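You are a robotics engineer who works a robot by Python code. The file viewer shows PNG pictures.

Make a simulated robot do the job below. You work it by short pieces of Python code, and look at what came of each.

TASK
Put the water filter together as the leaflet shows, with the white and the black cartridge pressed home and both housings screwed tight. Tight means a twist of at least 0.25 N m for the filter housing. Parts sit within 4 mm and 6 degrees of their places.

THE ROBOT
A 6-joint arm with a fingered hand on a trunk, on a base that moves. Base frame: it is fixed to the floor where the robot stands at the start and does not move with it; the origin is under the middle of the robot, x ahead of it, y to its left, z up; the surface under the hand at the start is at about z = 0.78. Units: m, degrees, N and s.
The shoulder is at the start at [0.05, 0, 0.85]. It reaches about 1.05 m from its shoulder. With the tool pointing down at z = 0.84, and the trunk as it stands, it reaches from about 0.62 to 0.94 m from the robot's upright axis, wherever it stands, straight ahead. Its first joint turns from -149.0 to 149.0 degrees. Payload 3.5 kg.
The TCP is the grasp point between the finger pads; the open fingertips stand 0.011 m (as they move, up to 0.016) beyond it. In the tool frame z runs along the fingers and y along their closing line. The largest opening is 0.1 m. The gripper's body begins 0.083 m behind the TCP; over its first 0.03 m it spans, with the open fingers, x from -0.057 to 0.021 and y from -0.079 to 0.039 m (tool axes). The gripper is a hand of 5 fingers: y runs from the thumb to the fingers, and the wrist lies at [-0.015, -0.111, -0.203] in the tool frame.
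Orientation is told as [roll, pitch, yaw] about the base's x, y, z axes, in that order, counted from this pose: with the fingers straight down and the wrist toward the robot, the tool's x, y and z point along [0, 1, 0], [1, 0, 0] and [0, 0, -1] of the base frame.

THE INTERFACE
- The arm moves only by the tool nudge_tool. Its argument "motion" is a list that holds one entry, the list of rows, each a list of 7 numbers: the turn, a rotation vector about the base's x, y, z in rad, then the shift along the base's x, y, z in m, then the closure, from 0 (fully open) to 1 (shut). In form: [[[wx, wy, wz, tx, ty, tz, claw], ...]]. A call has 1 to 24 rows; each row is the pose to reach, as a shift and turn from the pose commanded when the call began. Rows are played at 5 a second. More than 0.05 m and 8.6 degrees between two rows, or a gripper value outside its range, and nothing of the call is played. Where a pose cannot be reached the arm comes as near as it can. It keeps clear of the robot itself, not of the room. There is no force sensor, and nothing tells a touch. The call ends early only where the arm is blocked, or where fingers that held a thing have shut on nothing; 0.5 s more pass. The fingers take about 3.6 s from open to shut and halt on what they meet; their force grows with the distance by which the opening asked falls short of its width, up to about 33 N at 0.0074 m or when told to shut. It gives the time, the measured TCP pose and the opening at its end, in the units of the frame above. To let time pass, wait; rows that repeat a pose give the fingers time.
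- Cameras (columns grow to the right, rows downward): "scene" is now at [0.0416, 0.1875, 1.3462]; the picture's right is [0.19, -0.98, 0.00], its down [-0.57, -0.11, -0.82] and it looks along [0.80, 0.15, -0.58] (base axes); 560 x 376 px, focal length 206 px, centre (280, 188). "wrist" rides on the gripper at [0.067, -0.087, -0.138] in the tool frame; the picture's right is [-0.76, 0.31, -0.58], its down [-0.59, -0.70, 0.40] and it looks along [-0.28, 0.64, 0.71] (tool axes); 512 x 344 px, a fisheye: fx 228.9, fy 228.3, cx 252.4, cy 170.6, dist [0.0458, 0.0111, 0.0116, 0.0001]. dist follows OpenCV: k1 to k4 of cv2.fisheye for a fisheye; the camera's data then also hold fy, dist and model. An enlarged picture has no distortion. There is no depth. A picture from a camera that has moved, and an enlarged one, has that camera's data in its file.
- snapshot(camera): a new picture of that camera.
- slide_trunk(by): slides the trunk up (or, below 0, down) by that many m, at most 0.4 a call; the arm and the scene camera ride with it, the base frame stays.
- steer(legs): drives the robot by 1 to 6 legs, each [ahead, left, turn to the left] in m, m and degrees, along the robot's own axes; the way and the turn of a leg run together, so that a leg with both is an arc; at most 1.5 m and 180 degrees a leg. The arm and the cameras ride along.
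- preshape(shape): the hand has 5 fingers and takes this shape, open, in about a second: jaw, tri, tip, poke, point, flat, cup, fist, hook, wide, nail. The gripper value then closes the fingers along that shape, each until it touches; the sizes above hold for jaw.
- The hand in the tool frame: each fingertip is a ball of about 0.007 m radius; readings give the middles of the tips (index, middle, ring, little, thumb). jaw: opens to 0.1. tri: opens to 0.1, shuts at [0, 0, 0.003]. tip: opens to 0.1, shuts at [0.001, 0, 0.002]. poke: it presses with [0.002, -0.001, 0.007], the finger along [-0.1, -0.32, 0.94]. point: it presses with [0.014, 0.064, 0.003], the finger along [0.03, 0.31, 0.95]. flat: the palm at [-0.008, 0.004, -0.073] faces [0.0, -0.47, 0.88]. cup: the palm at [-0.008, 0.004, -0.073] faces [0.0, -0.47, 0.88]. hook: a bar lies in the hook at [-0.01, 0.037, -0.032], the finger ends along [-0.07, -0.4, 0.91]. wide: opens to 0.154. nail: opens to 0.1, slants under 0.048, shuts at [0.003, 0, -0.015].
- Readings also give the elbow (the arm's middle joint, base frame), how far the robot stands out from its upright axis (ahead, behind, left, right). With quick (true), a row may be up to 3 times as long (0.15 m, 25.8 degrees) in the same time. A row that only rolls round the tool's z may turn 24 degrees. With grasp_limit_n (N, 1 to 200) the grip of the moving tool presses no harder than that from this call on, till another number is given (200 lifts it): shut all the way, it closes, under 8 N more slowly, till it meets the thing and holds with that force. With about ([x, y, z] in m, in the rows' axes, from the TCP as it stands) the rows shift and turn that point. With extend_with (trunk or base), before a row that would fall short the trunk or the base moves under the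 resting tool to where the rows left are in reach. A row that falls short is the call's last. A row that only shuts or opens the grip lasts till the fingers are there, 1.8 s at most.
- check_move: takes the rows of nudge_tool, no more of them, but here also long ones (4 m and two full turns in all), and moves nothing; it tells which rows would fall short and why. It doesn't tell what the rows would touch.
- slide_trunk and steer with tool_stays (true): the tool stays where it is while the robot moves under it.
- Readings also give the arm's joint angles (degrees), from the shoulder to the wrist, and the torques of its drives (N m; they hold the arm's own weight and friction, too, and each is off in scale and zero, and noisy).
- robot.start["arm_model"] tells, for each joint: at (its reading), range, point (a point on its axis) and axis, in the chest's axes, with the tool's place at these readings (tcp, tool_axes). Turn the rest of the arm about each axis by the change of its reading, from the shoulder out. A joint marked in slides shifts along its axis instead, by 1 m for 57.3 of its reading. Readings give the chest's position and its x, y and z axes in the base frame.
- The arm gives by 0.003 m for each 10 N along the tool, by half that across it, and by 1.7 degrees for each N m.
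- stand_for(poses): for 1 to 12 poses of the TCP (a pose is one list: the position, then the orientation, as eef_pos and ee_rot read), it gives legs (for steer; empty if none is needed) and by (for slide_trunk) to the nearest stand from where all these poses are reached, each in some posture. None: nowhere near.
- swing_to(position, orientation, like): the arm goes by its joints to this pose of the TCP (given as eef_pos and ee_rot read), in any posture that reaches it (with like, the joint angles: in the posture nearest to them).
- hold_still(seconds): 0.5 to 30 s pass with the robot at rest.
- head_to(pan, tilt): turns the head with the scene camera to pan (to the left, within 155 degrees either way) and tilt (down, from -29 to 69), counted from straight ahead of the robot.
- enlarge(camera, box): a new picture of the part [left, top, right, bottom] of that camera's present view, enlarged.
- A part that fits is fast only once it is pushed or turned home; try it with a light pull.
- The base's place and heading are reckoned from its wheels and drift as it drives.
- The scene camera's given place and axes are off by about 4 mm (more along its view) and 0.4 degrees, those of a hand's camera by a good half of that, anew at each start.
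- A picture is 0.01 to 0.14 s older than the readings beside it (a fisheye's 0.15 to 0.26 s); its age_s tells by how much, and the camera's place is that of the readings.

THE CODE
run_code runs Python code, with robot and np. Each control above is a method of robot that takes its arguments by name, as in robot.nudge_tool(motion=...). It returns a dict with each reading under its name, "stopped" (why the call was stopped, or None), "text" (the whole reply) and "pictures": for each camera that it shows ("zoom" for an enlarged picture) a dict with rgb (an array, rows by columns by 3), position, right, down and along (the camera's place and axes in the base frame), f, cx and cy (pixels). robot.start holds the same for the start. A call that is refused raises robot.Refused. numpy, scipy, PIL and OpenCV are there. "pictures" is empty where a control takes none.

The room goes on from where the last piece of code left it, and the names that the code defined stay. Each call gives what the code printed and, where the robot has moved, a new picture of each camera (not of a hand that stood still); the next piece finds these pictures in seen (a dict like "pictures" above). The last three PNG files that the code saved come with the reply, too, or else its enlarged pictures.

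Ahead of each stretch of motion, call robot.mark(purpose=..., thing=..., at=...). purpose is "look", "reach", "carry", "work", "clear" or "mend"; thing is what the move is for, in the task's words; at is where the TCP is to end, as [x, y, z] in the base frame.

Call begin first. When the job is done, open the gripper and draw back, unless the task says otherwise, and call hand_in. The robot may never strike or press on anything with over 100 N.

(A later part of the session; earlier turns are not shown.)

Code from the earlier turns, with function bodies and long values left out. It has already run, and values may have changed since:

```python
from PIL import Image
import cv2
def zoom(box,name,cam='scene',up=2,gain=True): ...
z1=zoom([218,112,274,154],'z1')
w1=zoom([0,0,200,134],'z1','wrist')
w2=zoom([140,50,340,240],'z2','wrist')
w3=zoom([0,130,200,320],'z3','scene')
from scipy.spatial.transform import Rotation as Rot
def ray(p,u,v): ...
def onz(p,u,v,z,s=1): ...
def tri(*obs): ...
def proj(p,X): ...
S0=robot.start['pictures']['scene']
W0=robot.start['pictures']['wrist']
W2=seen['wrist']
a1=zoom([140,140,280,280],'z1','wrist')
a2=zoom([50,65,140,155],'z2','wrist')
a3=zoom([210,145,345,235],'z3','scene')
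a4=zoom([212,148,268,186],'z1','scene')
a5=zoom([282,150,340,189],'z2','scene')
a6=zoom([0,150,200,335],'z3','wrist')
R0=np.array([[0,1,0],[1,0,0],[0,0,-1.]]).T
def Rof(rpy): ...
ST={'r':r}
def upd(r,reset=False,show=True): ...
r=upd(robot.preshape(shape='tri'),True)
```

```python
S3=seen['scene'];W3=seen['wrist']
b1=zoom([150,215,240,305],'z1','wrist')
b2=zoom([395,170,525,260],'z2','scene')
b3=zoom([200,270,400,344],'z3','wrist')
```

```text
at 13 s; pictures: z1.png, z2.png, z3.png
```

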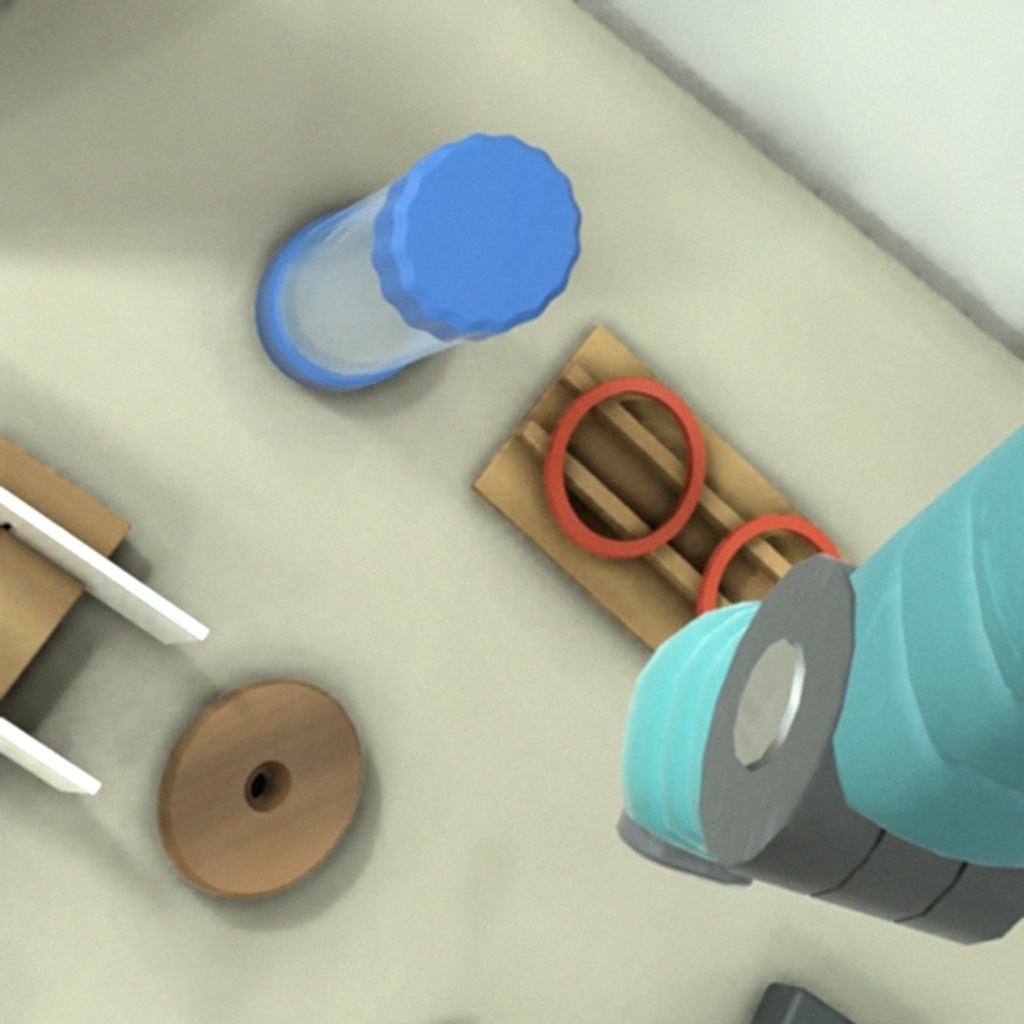

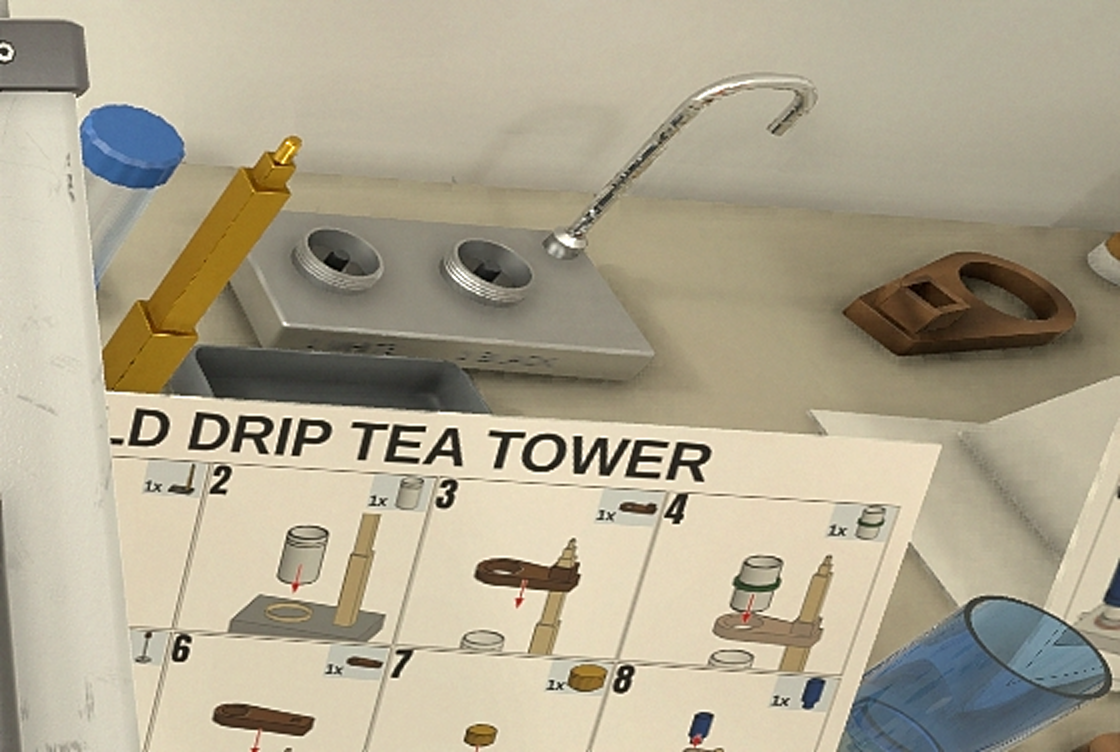

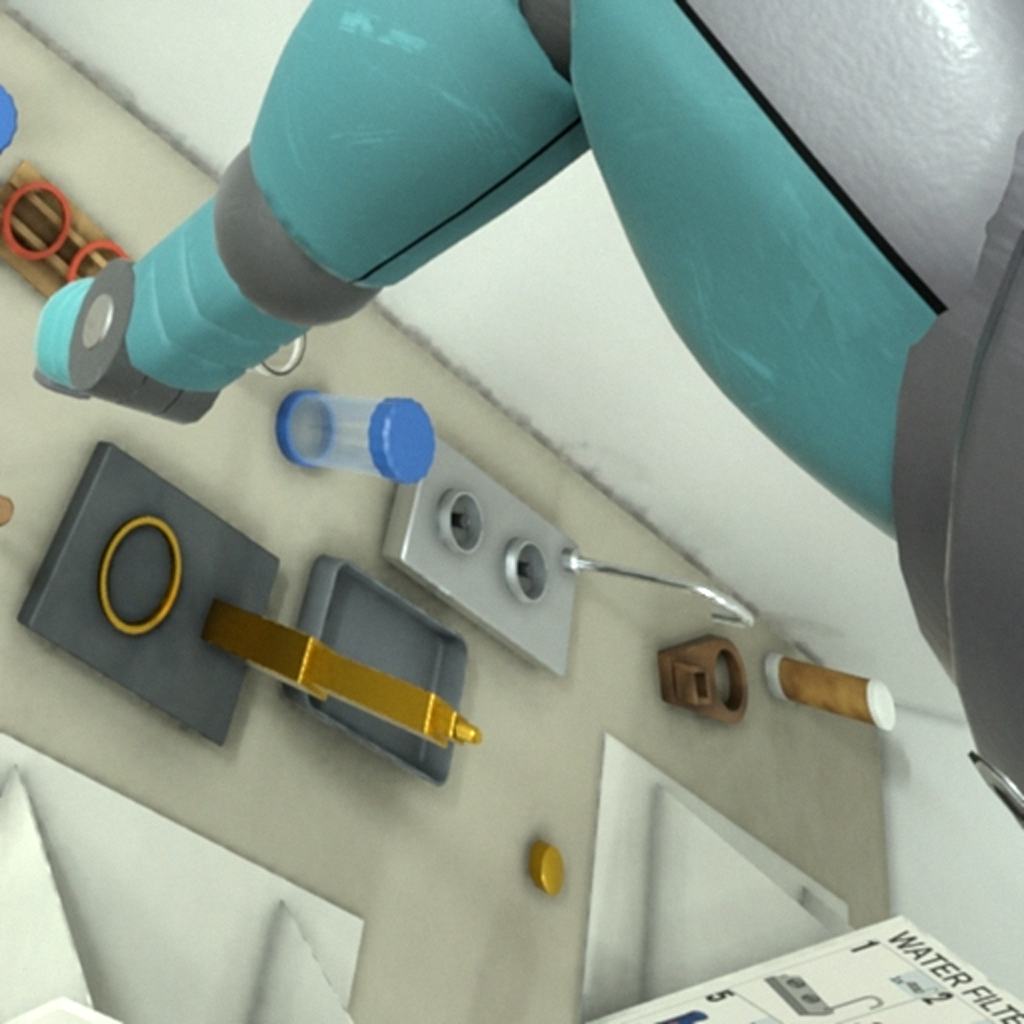

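```python
print('ring1',onz(b1,627,466,0.801,2),'hA top',onz(b1,487,233,0.921,2),'lid hole',onz(b1,268,786,0.7974,2))
print('tower top',tri((b2,293,138,2),(b3,479,737,2)))
print('spout tip',tri((b2,776,130,2),(b3,703,618,2)),'spout top',tri((b2,770,78,2),(b3,735,607,2)),'spout base',tri((b2,567,239,2),(b3,573,562,2)))
print('sock',tri((b2,344,252,2),(b3,465,522,2)),tri((b2,494,264,2),(b3,529,571,2)))
print('corners FL',tri((b2,283,324,2),(b3,401,559,2)),'FR',tri((b2,654,353,2),(b3,564,675,2)))
print('leafTR',onz(b2,941,444,1.038,2), 'filter leaf TL',onz(b3,902,916,1.045,2))
# arm width from scene picture: silhouette tangent distances
def armaxis(r):
    c=np.array(r['chest position']);A=np.array(r['chest axes']).T
    sh=c+A@np.array([0.0505,-0.0006,0.0003])
    w=np.array(r['eef_pos'])+Rof(r['ee_rot']).apply(R0@np.array([-0.015,-0.111,-0.203]))
    return sh,w
sh,w=armaxis(ST['r']);u=(w-sh)/np.linalg.norm(w-sh)
for px in [(338,200),(399,200),(341,280),(411,280),(338,100),(387,100),(339,150),(391,150),(336,35),(378,25)]:
    o,d=ray(S3,*px);n=np.cross(u,d);n/=np.linalg.norm(n)
    t=np.linalg.lstsq(np.stack([u,-d,n],1),o-sh,rcond=None)[0]
    print(px,t,n)
```

```text
ring1 [1.0682 0.4119 0.801 ] hA top [1.0725 0.5256 0.921 ] lid hole [0.9377 0.4714 0.7974]
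tower top (array([0.8776, 0.1339, 1.068 ]), array([0.0004, 0.0004]))
spout tip (array([ 1.0271, -0.309 ,  0.9271]), array([0.0044, 0.0044])) spout top (array([ 1.0372, -0.2895,  0.9655]), array([0.0005, 0.0005])) spout base (array([ 1.039 , -0.2591,  0.8159]), array([0.0001, 0.0001]))
sock (array([ 1.0221, -0.0975,  0.8204]), array([0.0001, 0.0001])) (array([ 1.0121, -0.1915,  0.8201]), array([0.0004, 0.0004]))
corners FL (array([ 0.9743, -0.0423,  0.8027]), array([0.0004, 0.0004])) FR (array([ 0.9518, -0.2706,  0.8031]), array([0.0006, 0.0006]))
leafTR [ 0.7121 -0.0906  1.038 ] filter leaf TL [ 0.8862 -0.3541  1.045 ]
(338, 200) [0.3143 0.4364 0.0563] [ 0.1544  0.9634 -0.2191]
(399, 200) [ 0.3102  0.4363 -0.053 ] [ 0.2868  0.8669 -0.4078]
(341, 280) [0.1608 0.4457 0.0569] [ 0.1536  0.9638 -0.2179]
(411, 280) [ 0.1732  0.4427 -0.0596] [ 0.2944  0.8591 -0.4186]
(338, 100) [0.5372 0.513  0.0474] [ 0.1658  0.9577 -0.2352]
(387, 100) [ 0.5133  0.5006 -0.0484] [ 0.2815  0.8721 -0.4002]
(339, 150) [0.4209 0.4616 0.05  ] [ 0.1625  0.9594 -0.2305]
(391, 150) [ 0.4076  0.4575 -0.0474] [ 0.2804  0.8732 -0.3987]
(336, 35) [0.7053 0.619  0.0452] [ 0.1685  0.9562 -0.2391]
(378, 25) [ 0.6945  0.6115 -0.0443] [ 0.2767  0.8767 -0.3935]
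at 13 s; pictures: none, as the robot has not moved
```

```python
from scipy.spatial.transform import Slerp
def rows_from(poses):
    return [[*map(float,(R*ST['R'].inv()).as_rotvec()),*map(float,np.array(P)-ST['P']),float(g)] for P,R,g in poses]
def play(poses,show=True,**kw):
    r=None
    for i in range(0,len(poses),24):
        ch=poses[i:i+24]
        r=robot.nudge_tool(motion=[rows_from(ch)],**kw)
        ST['P'],ST['R'],ST['g']=np.array(ch[-1][0]),ch[-1][1],ch[-1][2]
        if r['stopped']:
            print('STOPPED',r['text']);upd(r,True,False);return r
    return upd(r,False,show)
def path(wps,v=0.045,w=8.0,ease=True,blend=0):
    # wps: list of (pos, rpy or Rot or None, grip or None); a flowing path through them
    Ps=[ST['P']];Rs=[ST['R']];gs=[ST['g']]
    for P,R,g in wps:
        Ps.append(Ps[-1] if P is None else np.array(P,float));Rs.append(Rs[-1] if R is None else (R if isinstance(R,Rot) else Rof(R)));gs.append(gs[-1] if g is None else g)
    L=[max(np.linalg.norm(Ps[i+1]-Ps[i])/v,np.degrees((Rs[i+1]*Rs[i].inv()).magnitude())/w,1e-3) for i in range(len(wps))]
    T=np.r_[0,np.cumsum(L)];tot=T[-1]
    if ease and tot>1.5:
        n=int(np.ceil(tot+1.0));wt=np.ones(n);wt[0]=wt[-1]=0.5
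    else:
        n=int(np.ceil(tot));wt=np.ones(n)
    s=np.clip(np.cumsum(wt)/wt.sum()*tot,0,tot);sl=Slerp(T,Rot.concatenate(Rs));Pa=np.array(Ps)
    out=[(np.array([np.interp(t,T,Pa[:,k]) for k in range(3)]),sl(t),float(np.interp(t,T,gs))) for t in s]
    for _ in range(blend):
        Q=[ST['P']]+[o[0] for o in out]
        out=[((Q[i]+2*Q[i+1]+Q[i+2])/4 if i<len(out)-1 else o[0],o[1],o[2]) for i,o in enumerate(out)]
    return out
def check(poses):
    st=max(1,int(np.ceil(len(poses)/24)));ps=poses[::-1][::st][::-1]
    print(robot.check_move(motion=[rows_from(ps)])['text'])
ps=path([([1.05,0.43,1.03],[0,0,-11.3],0.12),([1.067,0.411,0.89],None,0.2)],blend=1)
print(len(ps));check(ps)
r=play(ps)
```

```text
14
every row is in reach
fingertips at the last pose, as now bent (base frame): [[1.123, 0.408, 0.89], [1.121, 0.39, 0.886], [1.047, 0.389, 0.928], [1.048, 0.377, 0.93], [1.01, 0.422, 0.887]]
stopped None
clock 15.9
eef_pos [1.064, 0.4122, 0.8878]
ee_rot [0.3, 0.2, -11.3]
gripper_width 0.0754
fingertips [[0.0091, 0.0463, 0.0022], [-0.0083, 0.0469, 0.0032], [-0.0232, -0.0175, -0.0403], [-0.0325, -0.0164, -0.0491], [0.0003, -0.0471, 0.0029]]
joint angles [14.4, 81.4, 0.0, 13.6, 2.5, -44.8, -3.7]
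joint torques [-0.6, 20.91, -1.93, -5.1, 0.14, 1.03, 0.18]
robot x, y, heading [0.2108, 0.5888, 0.6]
chest position [0.214, 0.5892, 1.2]
at 16 s; pictures: scene, wrist
```

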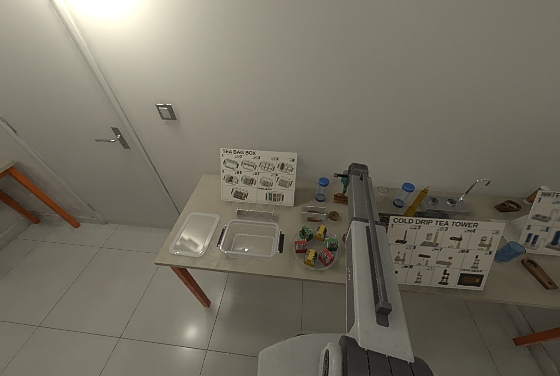

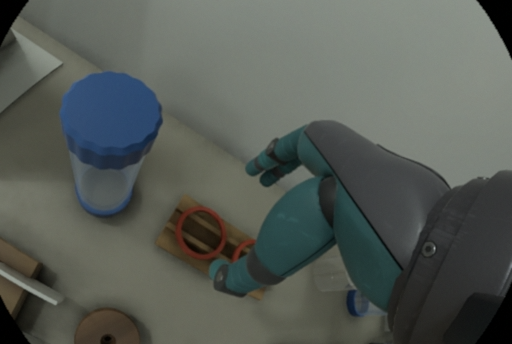

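```python
def tips(r):
    return np.array(r['eef_pos'])+Rof(r['ee_rot']).apply(np.array(r['fingertips'])@R0.T)
def circ(c,rad,n=120,axis=None):
    t=np.linspace(0,2*np.pi,n,endpoint=False);P=np.stack([np.cos(t),np.sin(t),0*t],1)*rad
    if axis is not None: P=Rot.from_rotvec([axis[0],axis[1],0]).apply(P)
    return P+np.array(c)
def draw(p,name,curves=(),balls=(),pts=(),up=2):
    a=p['rgb'];a=np.clip(a.astype(float)*(240/np.percentile(a,99.5)),0,255).astype(np.uint8)
    a=cv2.resize(a,None,fx=up,fy=up,interpolation=cv2.INTER_CUBIC)
    cols=[(0,255,0),(255,255,0),(255,0,255),(0,255,255),(255,128,0),(255,0,0)]
    for i,C in enumerate(curves):
        for q in proj(p,C)*up: cv2.circle(a,(int(q[0]),int(q[1])),1,cols[i%6],-1)
    for X,rad in balls:
        d=X-p['position'];d/=np.linalg.norm(d);e1=np.cross(d,[0,0.1,1]);e1/=np.linalg.norm(e1);e2=np.cross(d,e1)
        t=np.linspace(0,2*np.pi,30,endpoint=False)
        for q in proj(p,X+rad*(np.outer(np.cos(t),e1)+np.outer(np.sin(t),e2)))*up: cv2.circle(a,(int(q[0]),int(q[1])),1,(255,0,0),-1)
    for q in pts: cv2.circle(a,(int(q[0]*up),int(q[1]*up)),1,(0,0,255),-1)
    Image.fromarray(a).save(name+'.png')
c1=zoom([150,185,250,285],'z1','wrist')
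c2=zoom([160,135,325,300],'z2','wrist')
draw(c2,'z2',curves=[circ([1.0682,0.4119,0.801],0.029)],balls=[(t,0.007) for t in tips(ST['r'])])
c3=zoom([40,65,195,220],'z3','wrist')
print(c1['position'],c2['position'],seen['wrist']['position'])
```

```text
[0.9924 0.4938 1.0278] [0.9924 0.4938 1.0278] [0.9924 0.4938 1.0278]
at 16 s; pictures: z1.png, z2.png, z3.png
```

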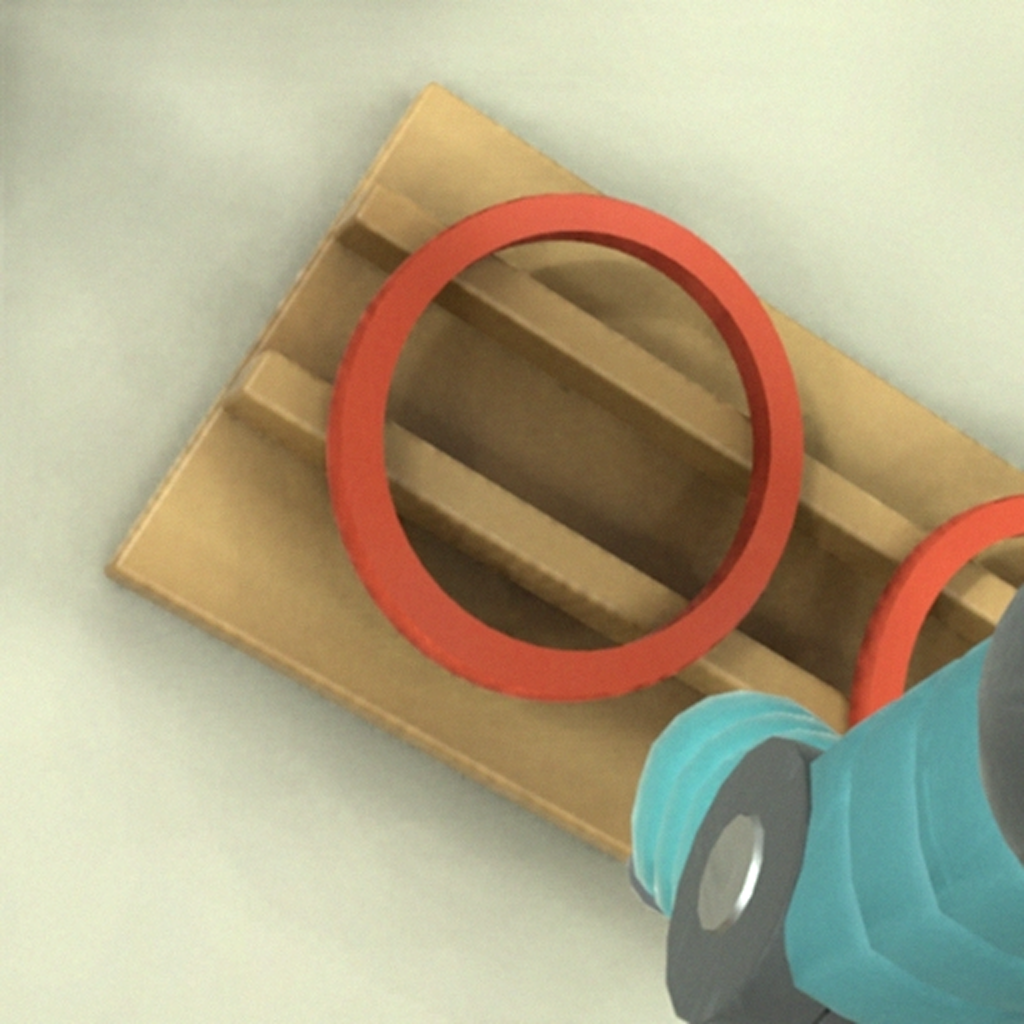

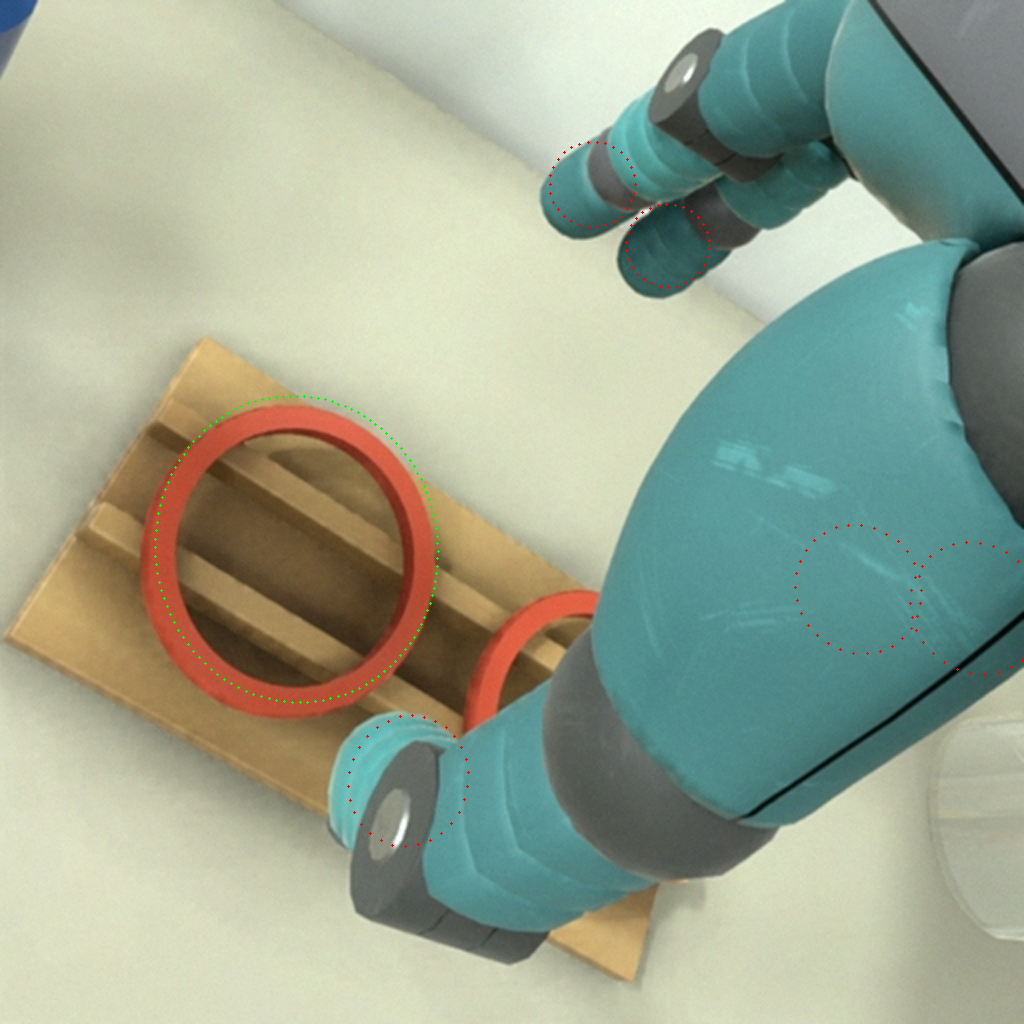

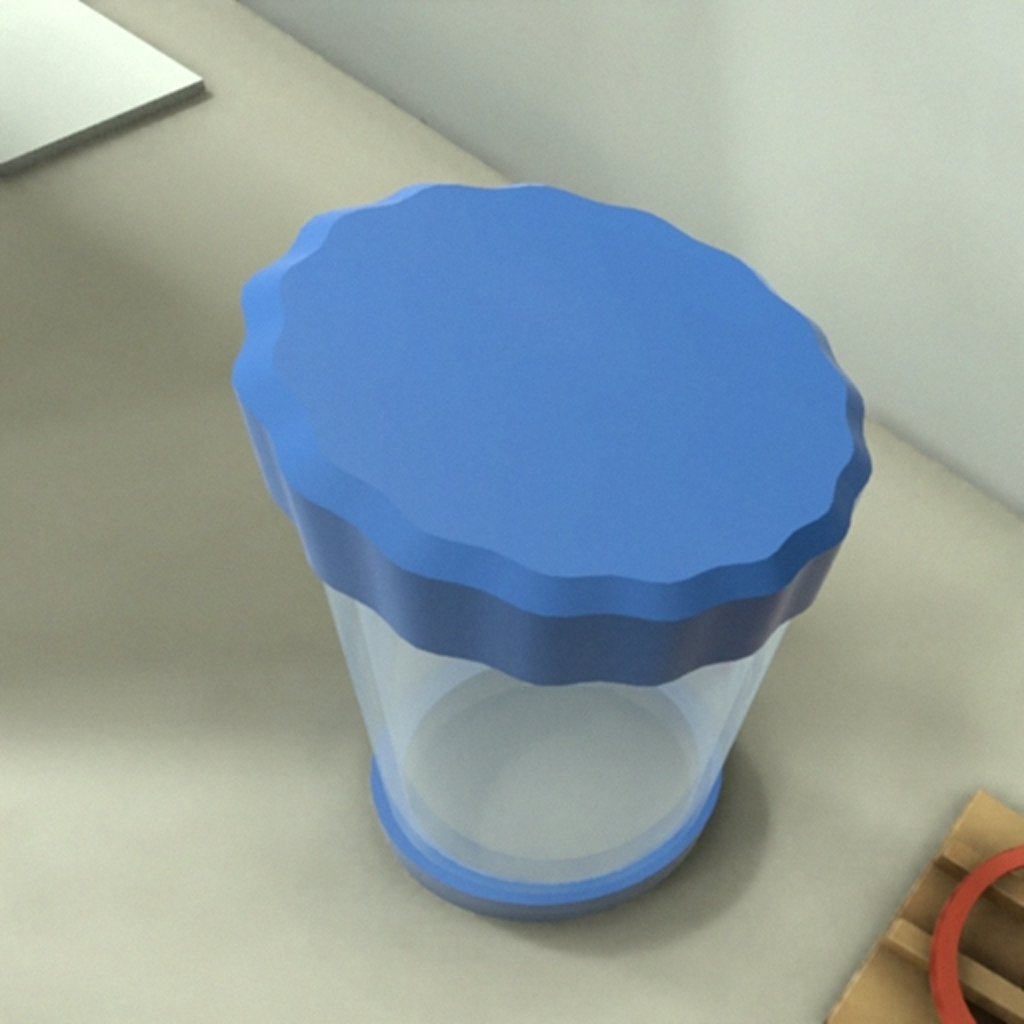

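```python
from scipy.optimize import least_squares
def rays(p,uv):
    uv=np.asarray(uv,float)
    d=np.outer((uv[:,0]-p['cx'])/p['f'],p['right'])+np.outer((uv[:,1]-p['cy'])/p.get('fy',p['f']),p['down'])+np.array(p['along'])
    return d/np.linalg.norm(d,axis=1)[:,None]
def redpts(p,thr=None):
    a=cv2.resize(p['rgb'],None,fx=2,fy=2,interpolation=cv2.INTER_LINEAR).astype(float)
    m=(a[...,0]-1.25*a[...,1]+0.0*a[...,2])/(a[...,0]+15)
    m=cv2.GaussianBlur(m,(0,0),1.0)
    mask=(m>(thr or 0.30)).astype(np.uint8)
    cs,_=cv2.findContours(mask,cv2.RETR_LIST,cv2.CHAIN_APPROX_NONE)
    return np.concatenate([(c[:,0,:]+0.5)/2 for c in cs if len(c)>60])[::3]
def ringres(p,uv,c,ro,ri,h,tilt=(0,0)):
    Rm=Rot.from_rotvec([tilt[0],tilt[1],0]).inv()
    d=Rm.apply(rays(p,uv));o=Rm.apply(p['position']-np.array(c))
    rt=np.linalg.norm(o[:2]+d[:,:2]*((h/2-o[2])/d[:,2])[:,None],axis=1)
    rb=np.linalg.norm(o[:2]+d[:,:2]*((-h/2-o[2])/d[:,2])[:,None],axis=1)
    eo=np.minimum(rt,rb)-ro;ei=np.maximum(rt,rb)-ri
    return np.where(abs(eo)<abs(ei),eo,ei)
def sel(p,c,tol=0.004):
    uv=redpts(p);return uv[abs(ringres(p,uv,c,0.029,0.024,0.004))<tol]
obs=[(c1,sel(c1,[1.066,0.412,0.799])),(b1,sel(b1,[1.068,0.412,0.799]))]
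f=lambda x:np.concatenate([ringres(p,uv,x[:3],x[3],x[4],x[5]) for p,uv in obs])*1000
s=least_squares(f,[1.067,0.412,0.799,0.029,0.024,0.004],loss='cauchy',f_scale=0.3,x_scale=0.001);print(s.x,np.median(abs(s.fun)))
for p,c in [(c1,[1.066,0.412]),(b1,[1.068,0.412]),(a2,[1.0653,0.4091]),(w1,[1.0653,0.4091]),(a4,[1.066,0.412])]:
  for z in [0.792,0.799]:
    c0=onz(p,*proj(p,[*c,0.799])[0],z)
    uv=sel(p,c0)
    s=least_squares(lambda x:1000*ringres(p,uv,[x[0],x[1],z],x[2],x[3],x[4]),[*c0[:2],0.029,0.024,0.004],loss='cauchy',f_scale=0.3,x_scale=0.001)
    print(z,s.x*1000,(s.x[2]+s.x[3])*500,np.median(abs(s.fun)))
print('board corners',tri((c1,433,84,2),(b1,600,326,2)),tri((c1,113,570,2),(b1,474,485,2)))
print('rail top',tri((c1,268,351,2),(b1,531,420,2)),tri((c1,379,186,2),(b1,577,366,2)))
```

```text
[1.0707 0.4068 0.7838 0.031  0.026  0.0037] 0.09926637546678156
0.792 [1068.0719  409.7865   29.937    25.1143    3.5315] 27.52565488599143 0.06495413924682315
0.799 [1065.8255  412.2804   29.0481   24.369     3.4268] 26.708585656437204 0.0630371709675441
0.792 [1070.4586  409.0352   29.5318   24.9852    2.6648] 27.258507114242217 0.255465947707853
0.799 [1068.5706  411.4588   29.2563   24.7526    2.6427] 27.004452376025398 0.25307842957360444
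0.792 [1068.9253  410.6761   29.224    25.1786    2.723 ] 27.201304438177985 0.3525889630742567
0.799 [1065.0615  407.5484   28.951    24.9427    2.6953] 26.946830251147766 0.34985207096655324
0.792 [1073.3005  412.0871   30.2823   25.4172    1.3245] 27.84974580892174 0.6225086929410144
0.799 [1066.5103  406.8805   25.9998   30.7437   10.5976] 28.371741491902302 0.7917371251756171
0.792 [1071.1889  413.1537   27.8651   24.8462    0.    ] 26.35564907847454 0.5634070310877506
0.799 [1063.066   411.2553   27.6643   24.6367   -0.    ] 26.150510212851348 0.5659920681686872
board corners (array([1.1132, 0.4366, 0.7725]), array([0.0008, 0.0008])) (array([1.0401, 0.4551, 0.7891]), array([0.0012, 0.0012]))
rail top (array([1.0696, 0.4461, 0.7812]), array([0.0011, 0.0011])) (array([1.0941, 0.44  , 0.7799]), array([0.0012, 0.0012]))
at 16 s; pictures: none, as the robot has not moved
```

```python
def meas(): return np.array(ST['r']['eef_pos'])
def aim(P): return ST['P']+np.array(P)-meas()
r=play(path([(aim([1.0666,0.4112,0.7995]),None,0.25)],v=0.025))
d1=zoom([185,135,325,275],'z1','wrist')
def fitring(p,c0,ro=0.0295,ri=0.02475,h=0.0035,tilt=False,tol=0.004):
    uv=sel(p,c0,tol)
    f=lambda x:1000*ringres(p,uv,x[:3],ro+x[3],ri-x[3],h,x[4:6] if tilt else (0,0))
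    x0=[*c0,0]+([0,0] if tilt else [])
    for fs in (1.0,0.3,0.12):
        s=least_squares(f,x0,loss='cauchy',f_scale=fs,x_scale=0.001);x0=s.x
    print('ring',s.x[:3],'grow',s.x[3],'tilt',np.degrees(s.x[4:]),'res',np.median(abs(s.fun)),len(uv));return s.x
x=fitring(d1,[1.0669,0.4111,0.7957])
print(tips(r))
draw(d1,'z1',curves=[circ(x[:3]+[0,0,0.00175],0.0295)],balls=[(t,0.007) for t in tips(r)])
```

```text
stopped None
clock 17.4
eef_pos [1.0692, 0.41, 0.8014]
ee_rot [0.3, 0.2, -11.3]
gripper_width 0.0725
fingertips [[0.0092, 0.0437, 0.0031], [-0.0088, 0.0453, 0.0037], [-0.0232, -0.0175, -0.0403], [-0.0339, -0.0162, -0.0496], [0.0003, -0.0453, 0.0032]]
joint angles [14.5, 74.7, 0.0, 15.0, 2.8, -38.1, -4.2]
joint torques [-0.17, 21.01, -1.79, -8.71, 0.19, 0.98, 0.19]
robot x, y, heading [0.2108, 0.5888, 0.6]
chest position [0.214, 0.5892, 1.2]
ring [1.0661 0.4118 0.7966] grow 0.00012180121280964149 tilt [] res 0.088194749732564 648
[[1.1138 0.4105 0.7982]
 [1.1119 0.3925 0.7975]
 [1.0476 0.3904 0.8416]
 [1.0468 0.3796 0.8509]
 [1.0248 0.4192 0.7984]]
at 17 s; pictures: scene, wrist, z1.png
```

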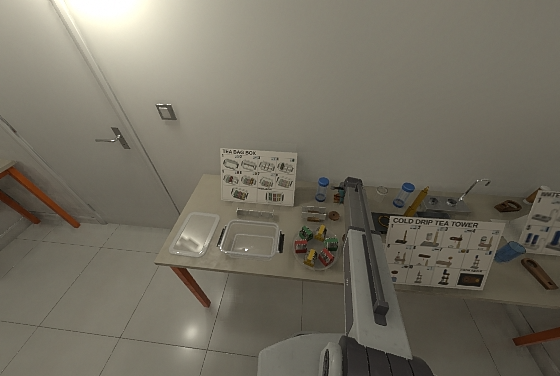

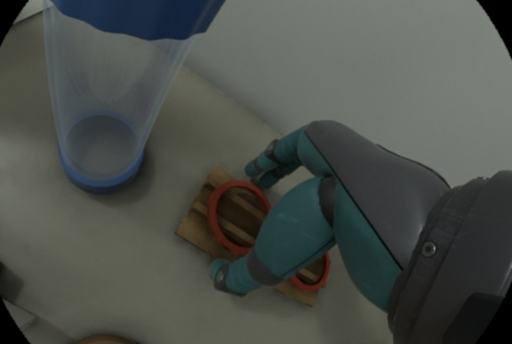

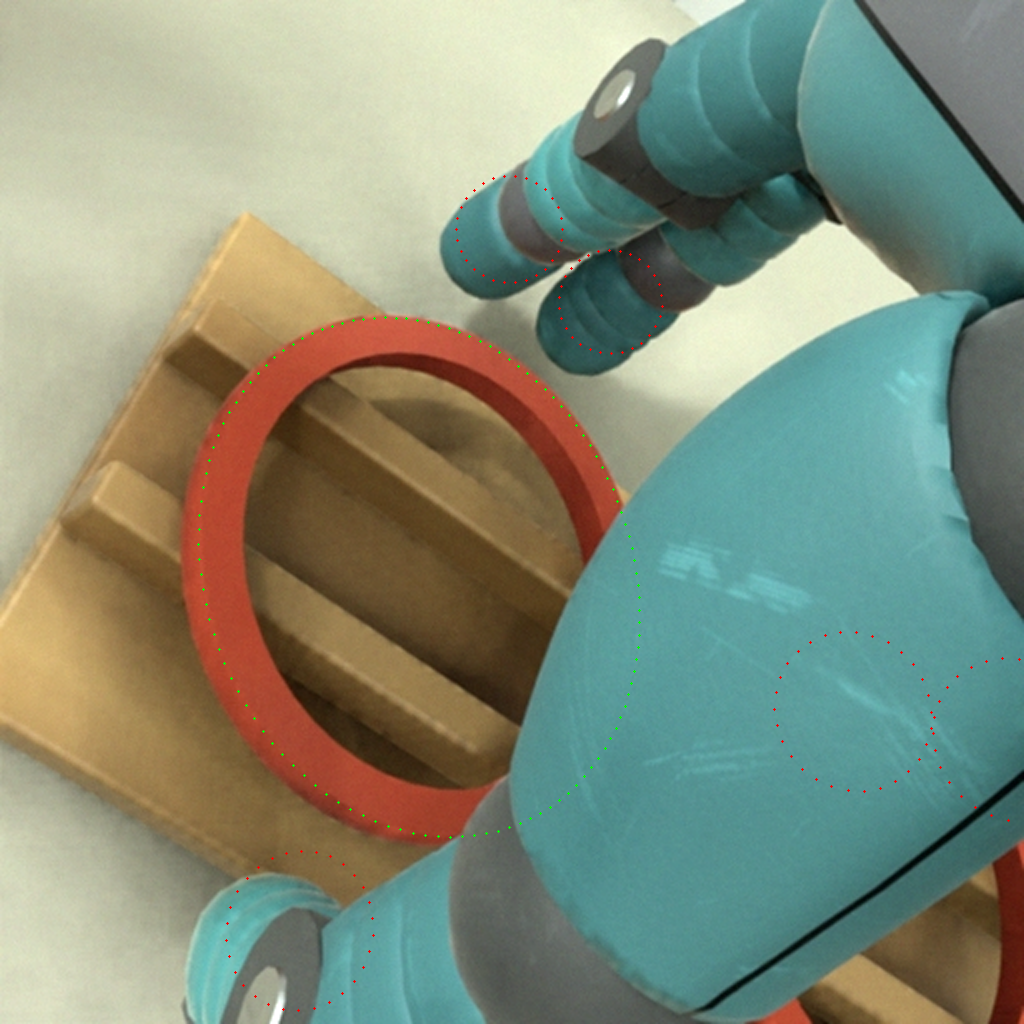

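```python
def fresh(show=True):
    r=robot.snapshot(camera='wrist')
    if 'eef_pos' not in r: print(r['text']);return r
    return upd(r,False,show)
r=fresh();print(ST['P'],ST['R'].as_euler('xyz',degrees=True));print(r['pictures']['wrist']['position'],d1['position'])
d1=zoom([185,135,325,275],'z1','wrist')
x=fitring(d1,[1.0669,0.4111,0.7957])
print(tips(r))
draw(d1,'z1',curves=[circ(x[:3]+[0,0,0.00175],0.0295)],balls=[(t,0.007) for t in tips(r)])
```

```text
taken
[1.0696 0.41   0.8017] [  0.    0.  -11.3]
[0.9965 0.4916 0.94  ] [0.9965 0.4916 0.94  ]
ring [1.0661 0.4118 0.7965] grow 0.00012114225055282434 tilt [] res 0.0853202931725694 647
Traceback (most recent call last):
  File "code17", line 8, in <module>
    print(tips(r))
          ~~~~^^^
  File "code14", line 2, in tips
    return np.array(r['eef_pos'])+Rof(r['ee_rot']).apply(np.array(r['fingertips'])@R0.T)
                    ~^^^^^^^^^^^
KeyError: 'eef_pos'
at 17 s; pictures: z1.png
```

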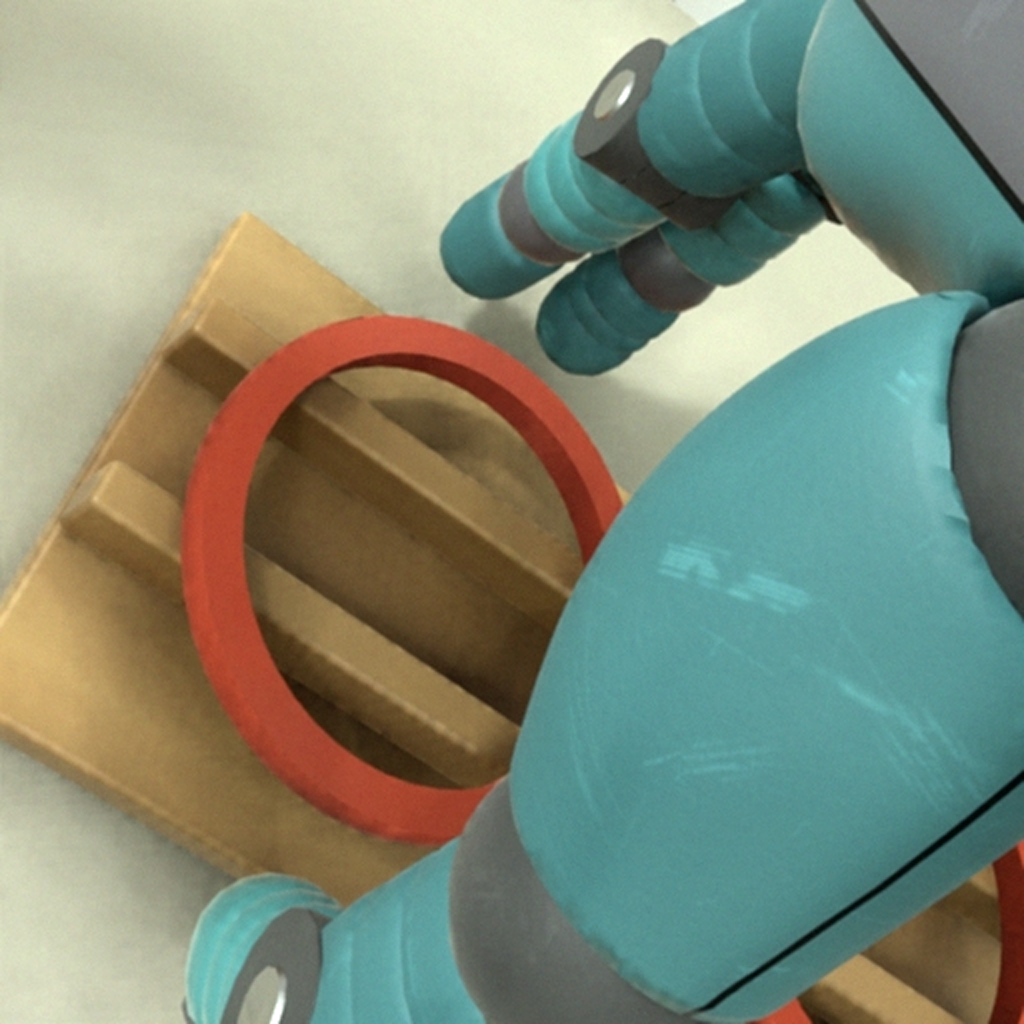

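```python
def camR(p): return np.stack([p['right'],p['down'],p['along']],1)
Rt0=Rof(robot.start['ee_rot']).as_matrix()@R0
CAMR=Rt0.T@camR(W0);CAMP=Rt0.T@(W0['position']-np.array(robot.start['eef_pos']));print(CAMP)
def toolpose(p):
    Rt=Rot.from_matrix(camR(p)@CAMR.T).as_matrix();return p['position']-Rt@CAMP,Rot.from_matrix(Rt@R0.T)
def fresh(show=True):
    p=robot.snapshot(camera='wrist')['pictures']['wrist'];P,R=toolpose(p)
    ST['r']=dict(ST['r']);ST['r']['eef_pos']=P;ST['r']['ee_rot']=R.as_euler('xyz',degrees=True)
    if show: print('rest pose',P,ST['r']['ee_rot'],'cmd',ST['P'],ST['R'].as_euler('xyz',degrees=True))
    return ST['r']
r=fresh()
print(toolpose(W3)[0],toolpose(W2)[0])
print(camR(d1),camR(seen['wrist']))
print(tips(r))
```

```text
[ 0.0651 -0.0854 -0.1375]
rest pose [1.0668 0.4119 0.8017] [  0.2769   0.3594 -11.2799] cmd [1.0696 0.41   0.8017] [  0.    0.  -11.3]
[0.9537 0.605  1.4061] [0.7405 0.0105 1.4041]
[[ 0.1552 -0.8068  0.5701]
 [-0.8052 -0.4376 -0.4002]
 [ 0.5723 -0.3969 -0.7176]] [[ 0.1552 -0.8068  0.5701]
 [-0.8052 -0.4376 -0.4002]
 [ 0.5723 -0.3969 -0.7176]]
[[1.1114 0.4124 0.7983]
 [1.1095 0.3944 0.7976]
 [1.0453 0.3923 0.842 ]
 [1.0445 0.3815 0.8512]
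 [1.0224 0.421  0.7987]]
at 17 s; pictures: none, as the robot has not moved
```

```python
CAMP=np.array([0.067,-0.087,-0.138])
def fixp(p):
    q=dict(p);Rt=Rot.from_matrix(camR(p)@CAMR.T).as_matrix();q['position']=ST['P']+Rt@CAMP;q['Rt']=Rt;q['P']=ST['P'].copy();q['rawpos']=p['position'];return q
def wz(box,name='z1'): return fixp(zoom(box,name,'wrist'))
def totool(p,X): return (np.array(X)-p['P'])@p['Rt']
def ptips(p,r=None): return p['P']+np.array((r or ST['r'])['fingertips'])@p['Rt'].T
d1=wz([185,135,325,285])
x=fitring(d1,[1.069,0.410,0.7957]);print('ring in tool',totool(d1,x[:3]))
draw(d1,'z1',curves=[circ(x[:3]+[0,0,0.00175],0.0295)],balls=[(t,0.007) for t in ptips(d1)])
```

```text
ring [1.0678 0.412  0.797 ] grow 0.00011785808654122634 tilt [] res 0.09052493289936868 604
ring in tool [ 0.0016 -0.0021  0.0047]
at 17 s; pictures: z1.png
```

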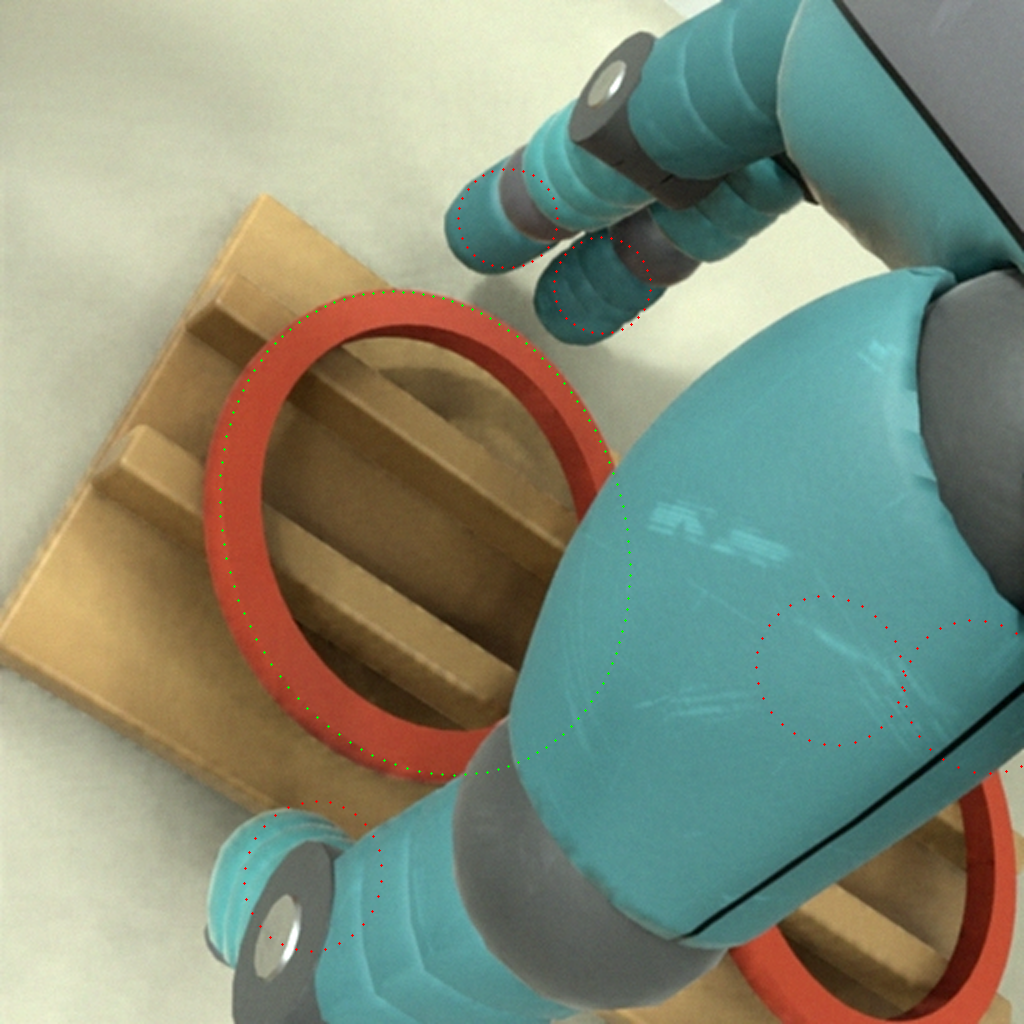

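```python
P=ST['P']+[-0.002,0.0007,-0.0006]
r=play([(P,ST['R'],0.3),(P,ST['R'],1.0)],grasp_limit_n=8)
d2=wz([185,135,325,285])
x=fitring(d2,[1.068,0.411,0.797],tilt=True);print('ring in tool',totool(d2,x[:3]))
draw(d2,'z1',curves=[circ(x[:3]+[0,0,0.00175],0.0295)],balls=[(t,0.007) for t in ptips(d2)])
```

```text
stopped None
clock 19.7
eef_pos [1.0664, 0.4111, 0.8002]
ee_rot [0.3, 0.2, -11.3]
gripper_width 0.0397
fingertips [[0.0075, 0.0241, 0.0041], [-0.0094, 0.0219, 0.0027], [-0.0233, -0.0175, -0.045], [-0.0317, -0.0169, -0.0544], [0.0013, -0.0288, 0.0023]]
joint angles [14.5, 74.6, 0.0, 14.9, 2.8, -38.0, -4.3]
joint torques [-0.3, 20.47, -1.99, -9.08, 0.18, 0.96, 0.07]
robot x, y, heading [0.2108, 0.5888, 0.6]
chest position [0.214, 0.5892, 1.2]
ring [1.0673 0.4111 0.796 ] grow -2.7399738630247758e-05 tilt [2.4131 7.3012] res 0.9440922195172001 395
ring in tool [ 0.0003 -0.0004  0.0051]
at 20 s; pictures: scene, wrist, z1.png
```

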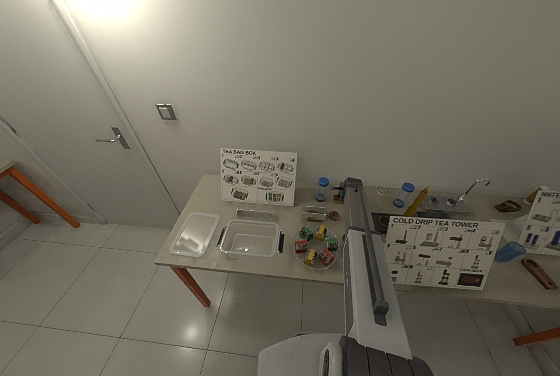

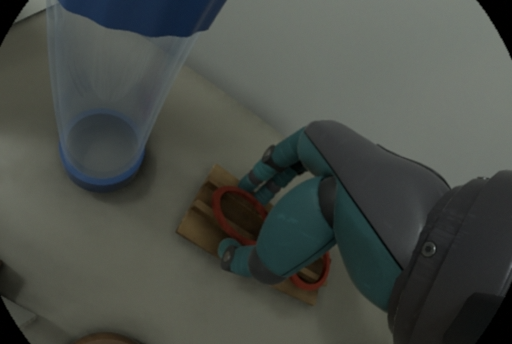

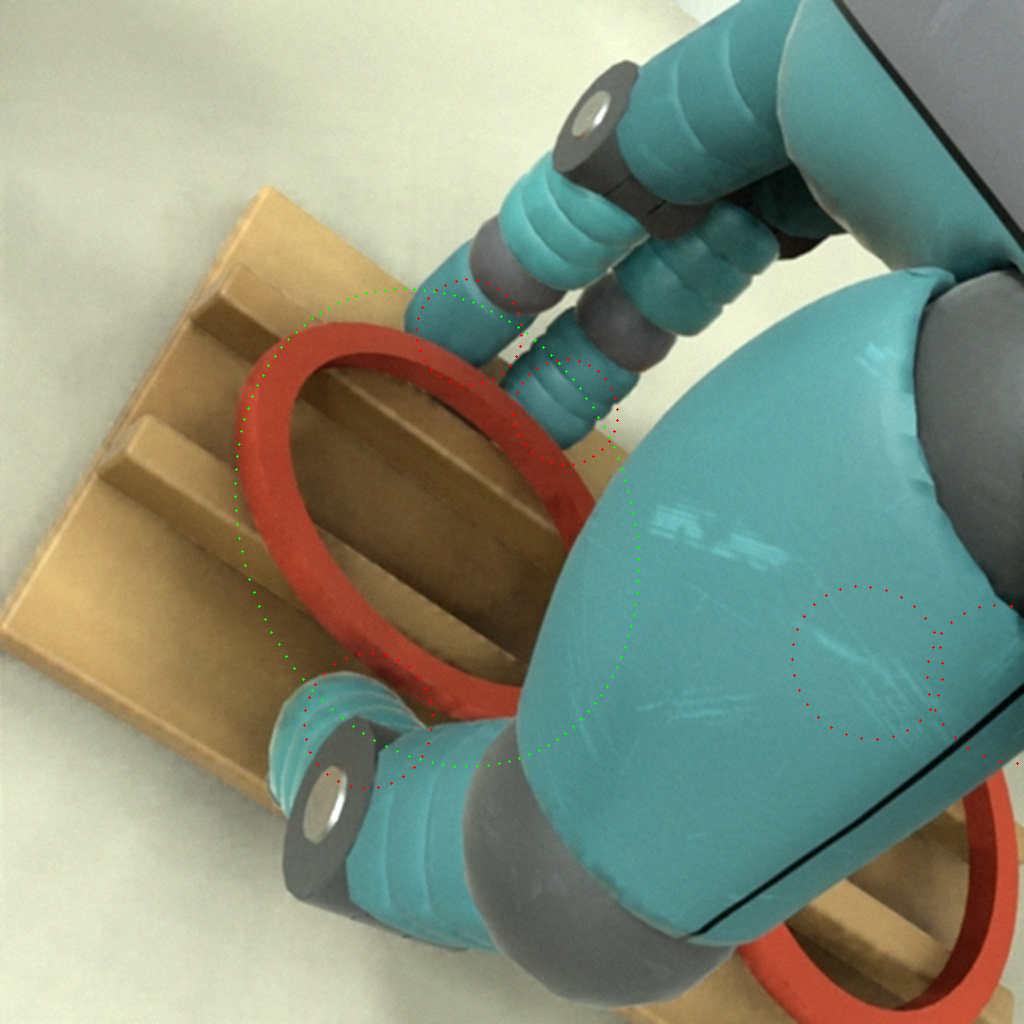

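```python
uv=redpts(d2);uv=uv[(uv[:,0]<300)]
best=None
for ty in [0,15,30]:
  for z in [0.797,0.805]:
    f=lambda x:1000*ringres(d2,uv,x[:3],0.0296,0.02465,0.0035,x[3:5])
    x0=[1.067,0.411,z,0,np.radians(ty)]
    for fs in (3,1.0,0.3,0.12):
        s=least_squares(f,x0,loss='cauchy',f_scale=fs,x_scale=0.001);x0=s.x
    print(s.x[:3],totool(d2,s.x[:3]),np.degrees(s.x[3:]),np.median(abs(s.fun)))
def topview(p,c,z,half=0.05,N=800,name=None):
    g=np.linspace(half,-half,N);X,Y=np.meshgrid(g+c[0],g+c[1],indexing='ij')
    q=proj(p,np.stack([X.ravel(),Y.ravel(),np.full(N*N,z)],1)).reshape(N,N,2).astype(np.float32)-0.5
    a=cv2.remap(p['rgb'],q[...,0],q[...,1],cv2.INTER_CUBIC);a=np.clip(a*(240/np.percentile(p['rgb'],99.5)),0,255).astype(np.uint8)
    for k in np.arange(-half,half+1e-6,0.01):
        for j in np.arange(-half,half+1e-6,0.01): cv2.circle(a,(int((k/half+1)*N/2),int((j/half+1)*N/2)),2,(0,255,0),-1)
    if name: Image.fromarray(a).save(name+'.png')
    return a
topview(d2,[1.0675,0.411],0.797,name='z2')
e1=wz([205,165,285,265],'z1')
e2=zoom([315,170,371,208],'z3')
```

```text
[1.0719 0.4078 0.7882] [-0.002   0.0048  0.0129] [ 1.5584 22.7623] 0.2193988291740792
[1.0719 0.4078 0.7882] [-0.002   0.0048  0.0129] [ 1.5584 22.7623] 0.2193988293818505
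[1.0742 0.408  0.7891] [-0.0014  0.0071  0.012 ] [-0.3661 13.3792] 0.8027337615094353
[1.0719 0.4078 0.7882] [-0.002   0.0048  0.0129] [ 1.5584 22.7623] 0.21939882442997827
[1.0719 0.4078 0.7882] [-0.002   0.0048  0.0129] [ 1.5584 22.7623] 0.21939882907760083
[1.0719 0.4078 0.7882] [-0.002   0.0048  0.0129] [ 1.5584 22.7623] 0.21939883291702267
at 20 s; pictures: z2.png, z1.png, z3.png
```

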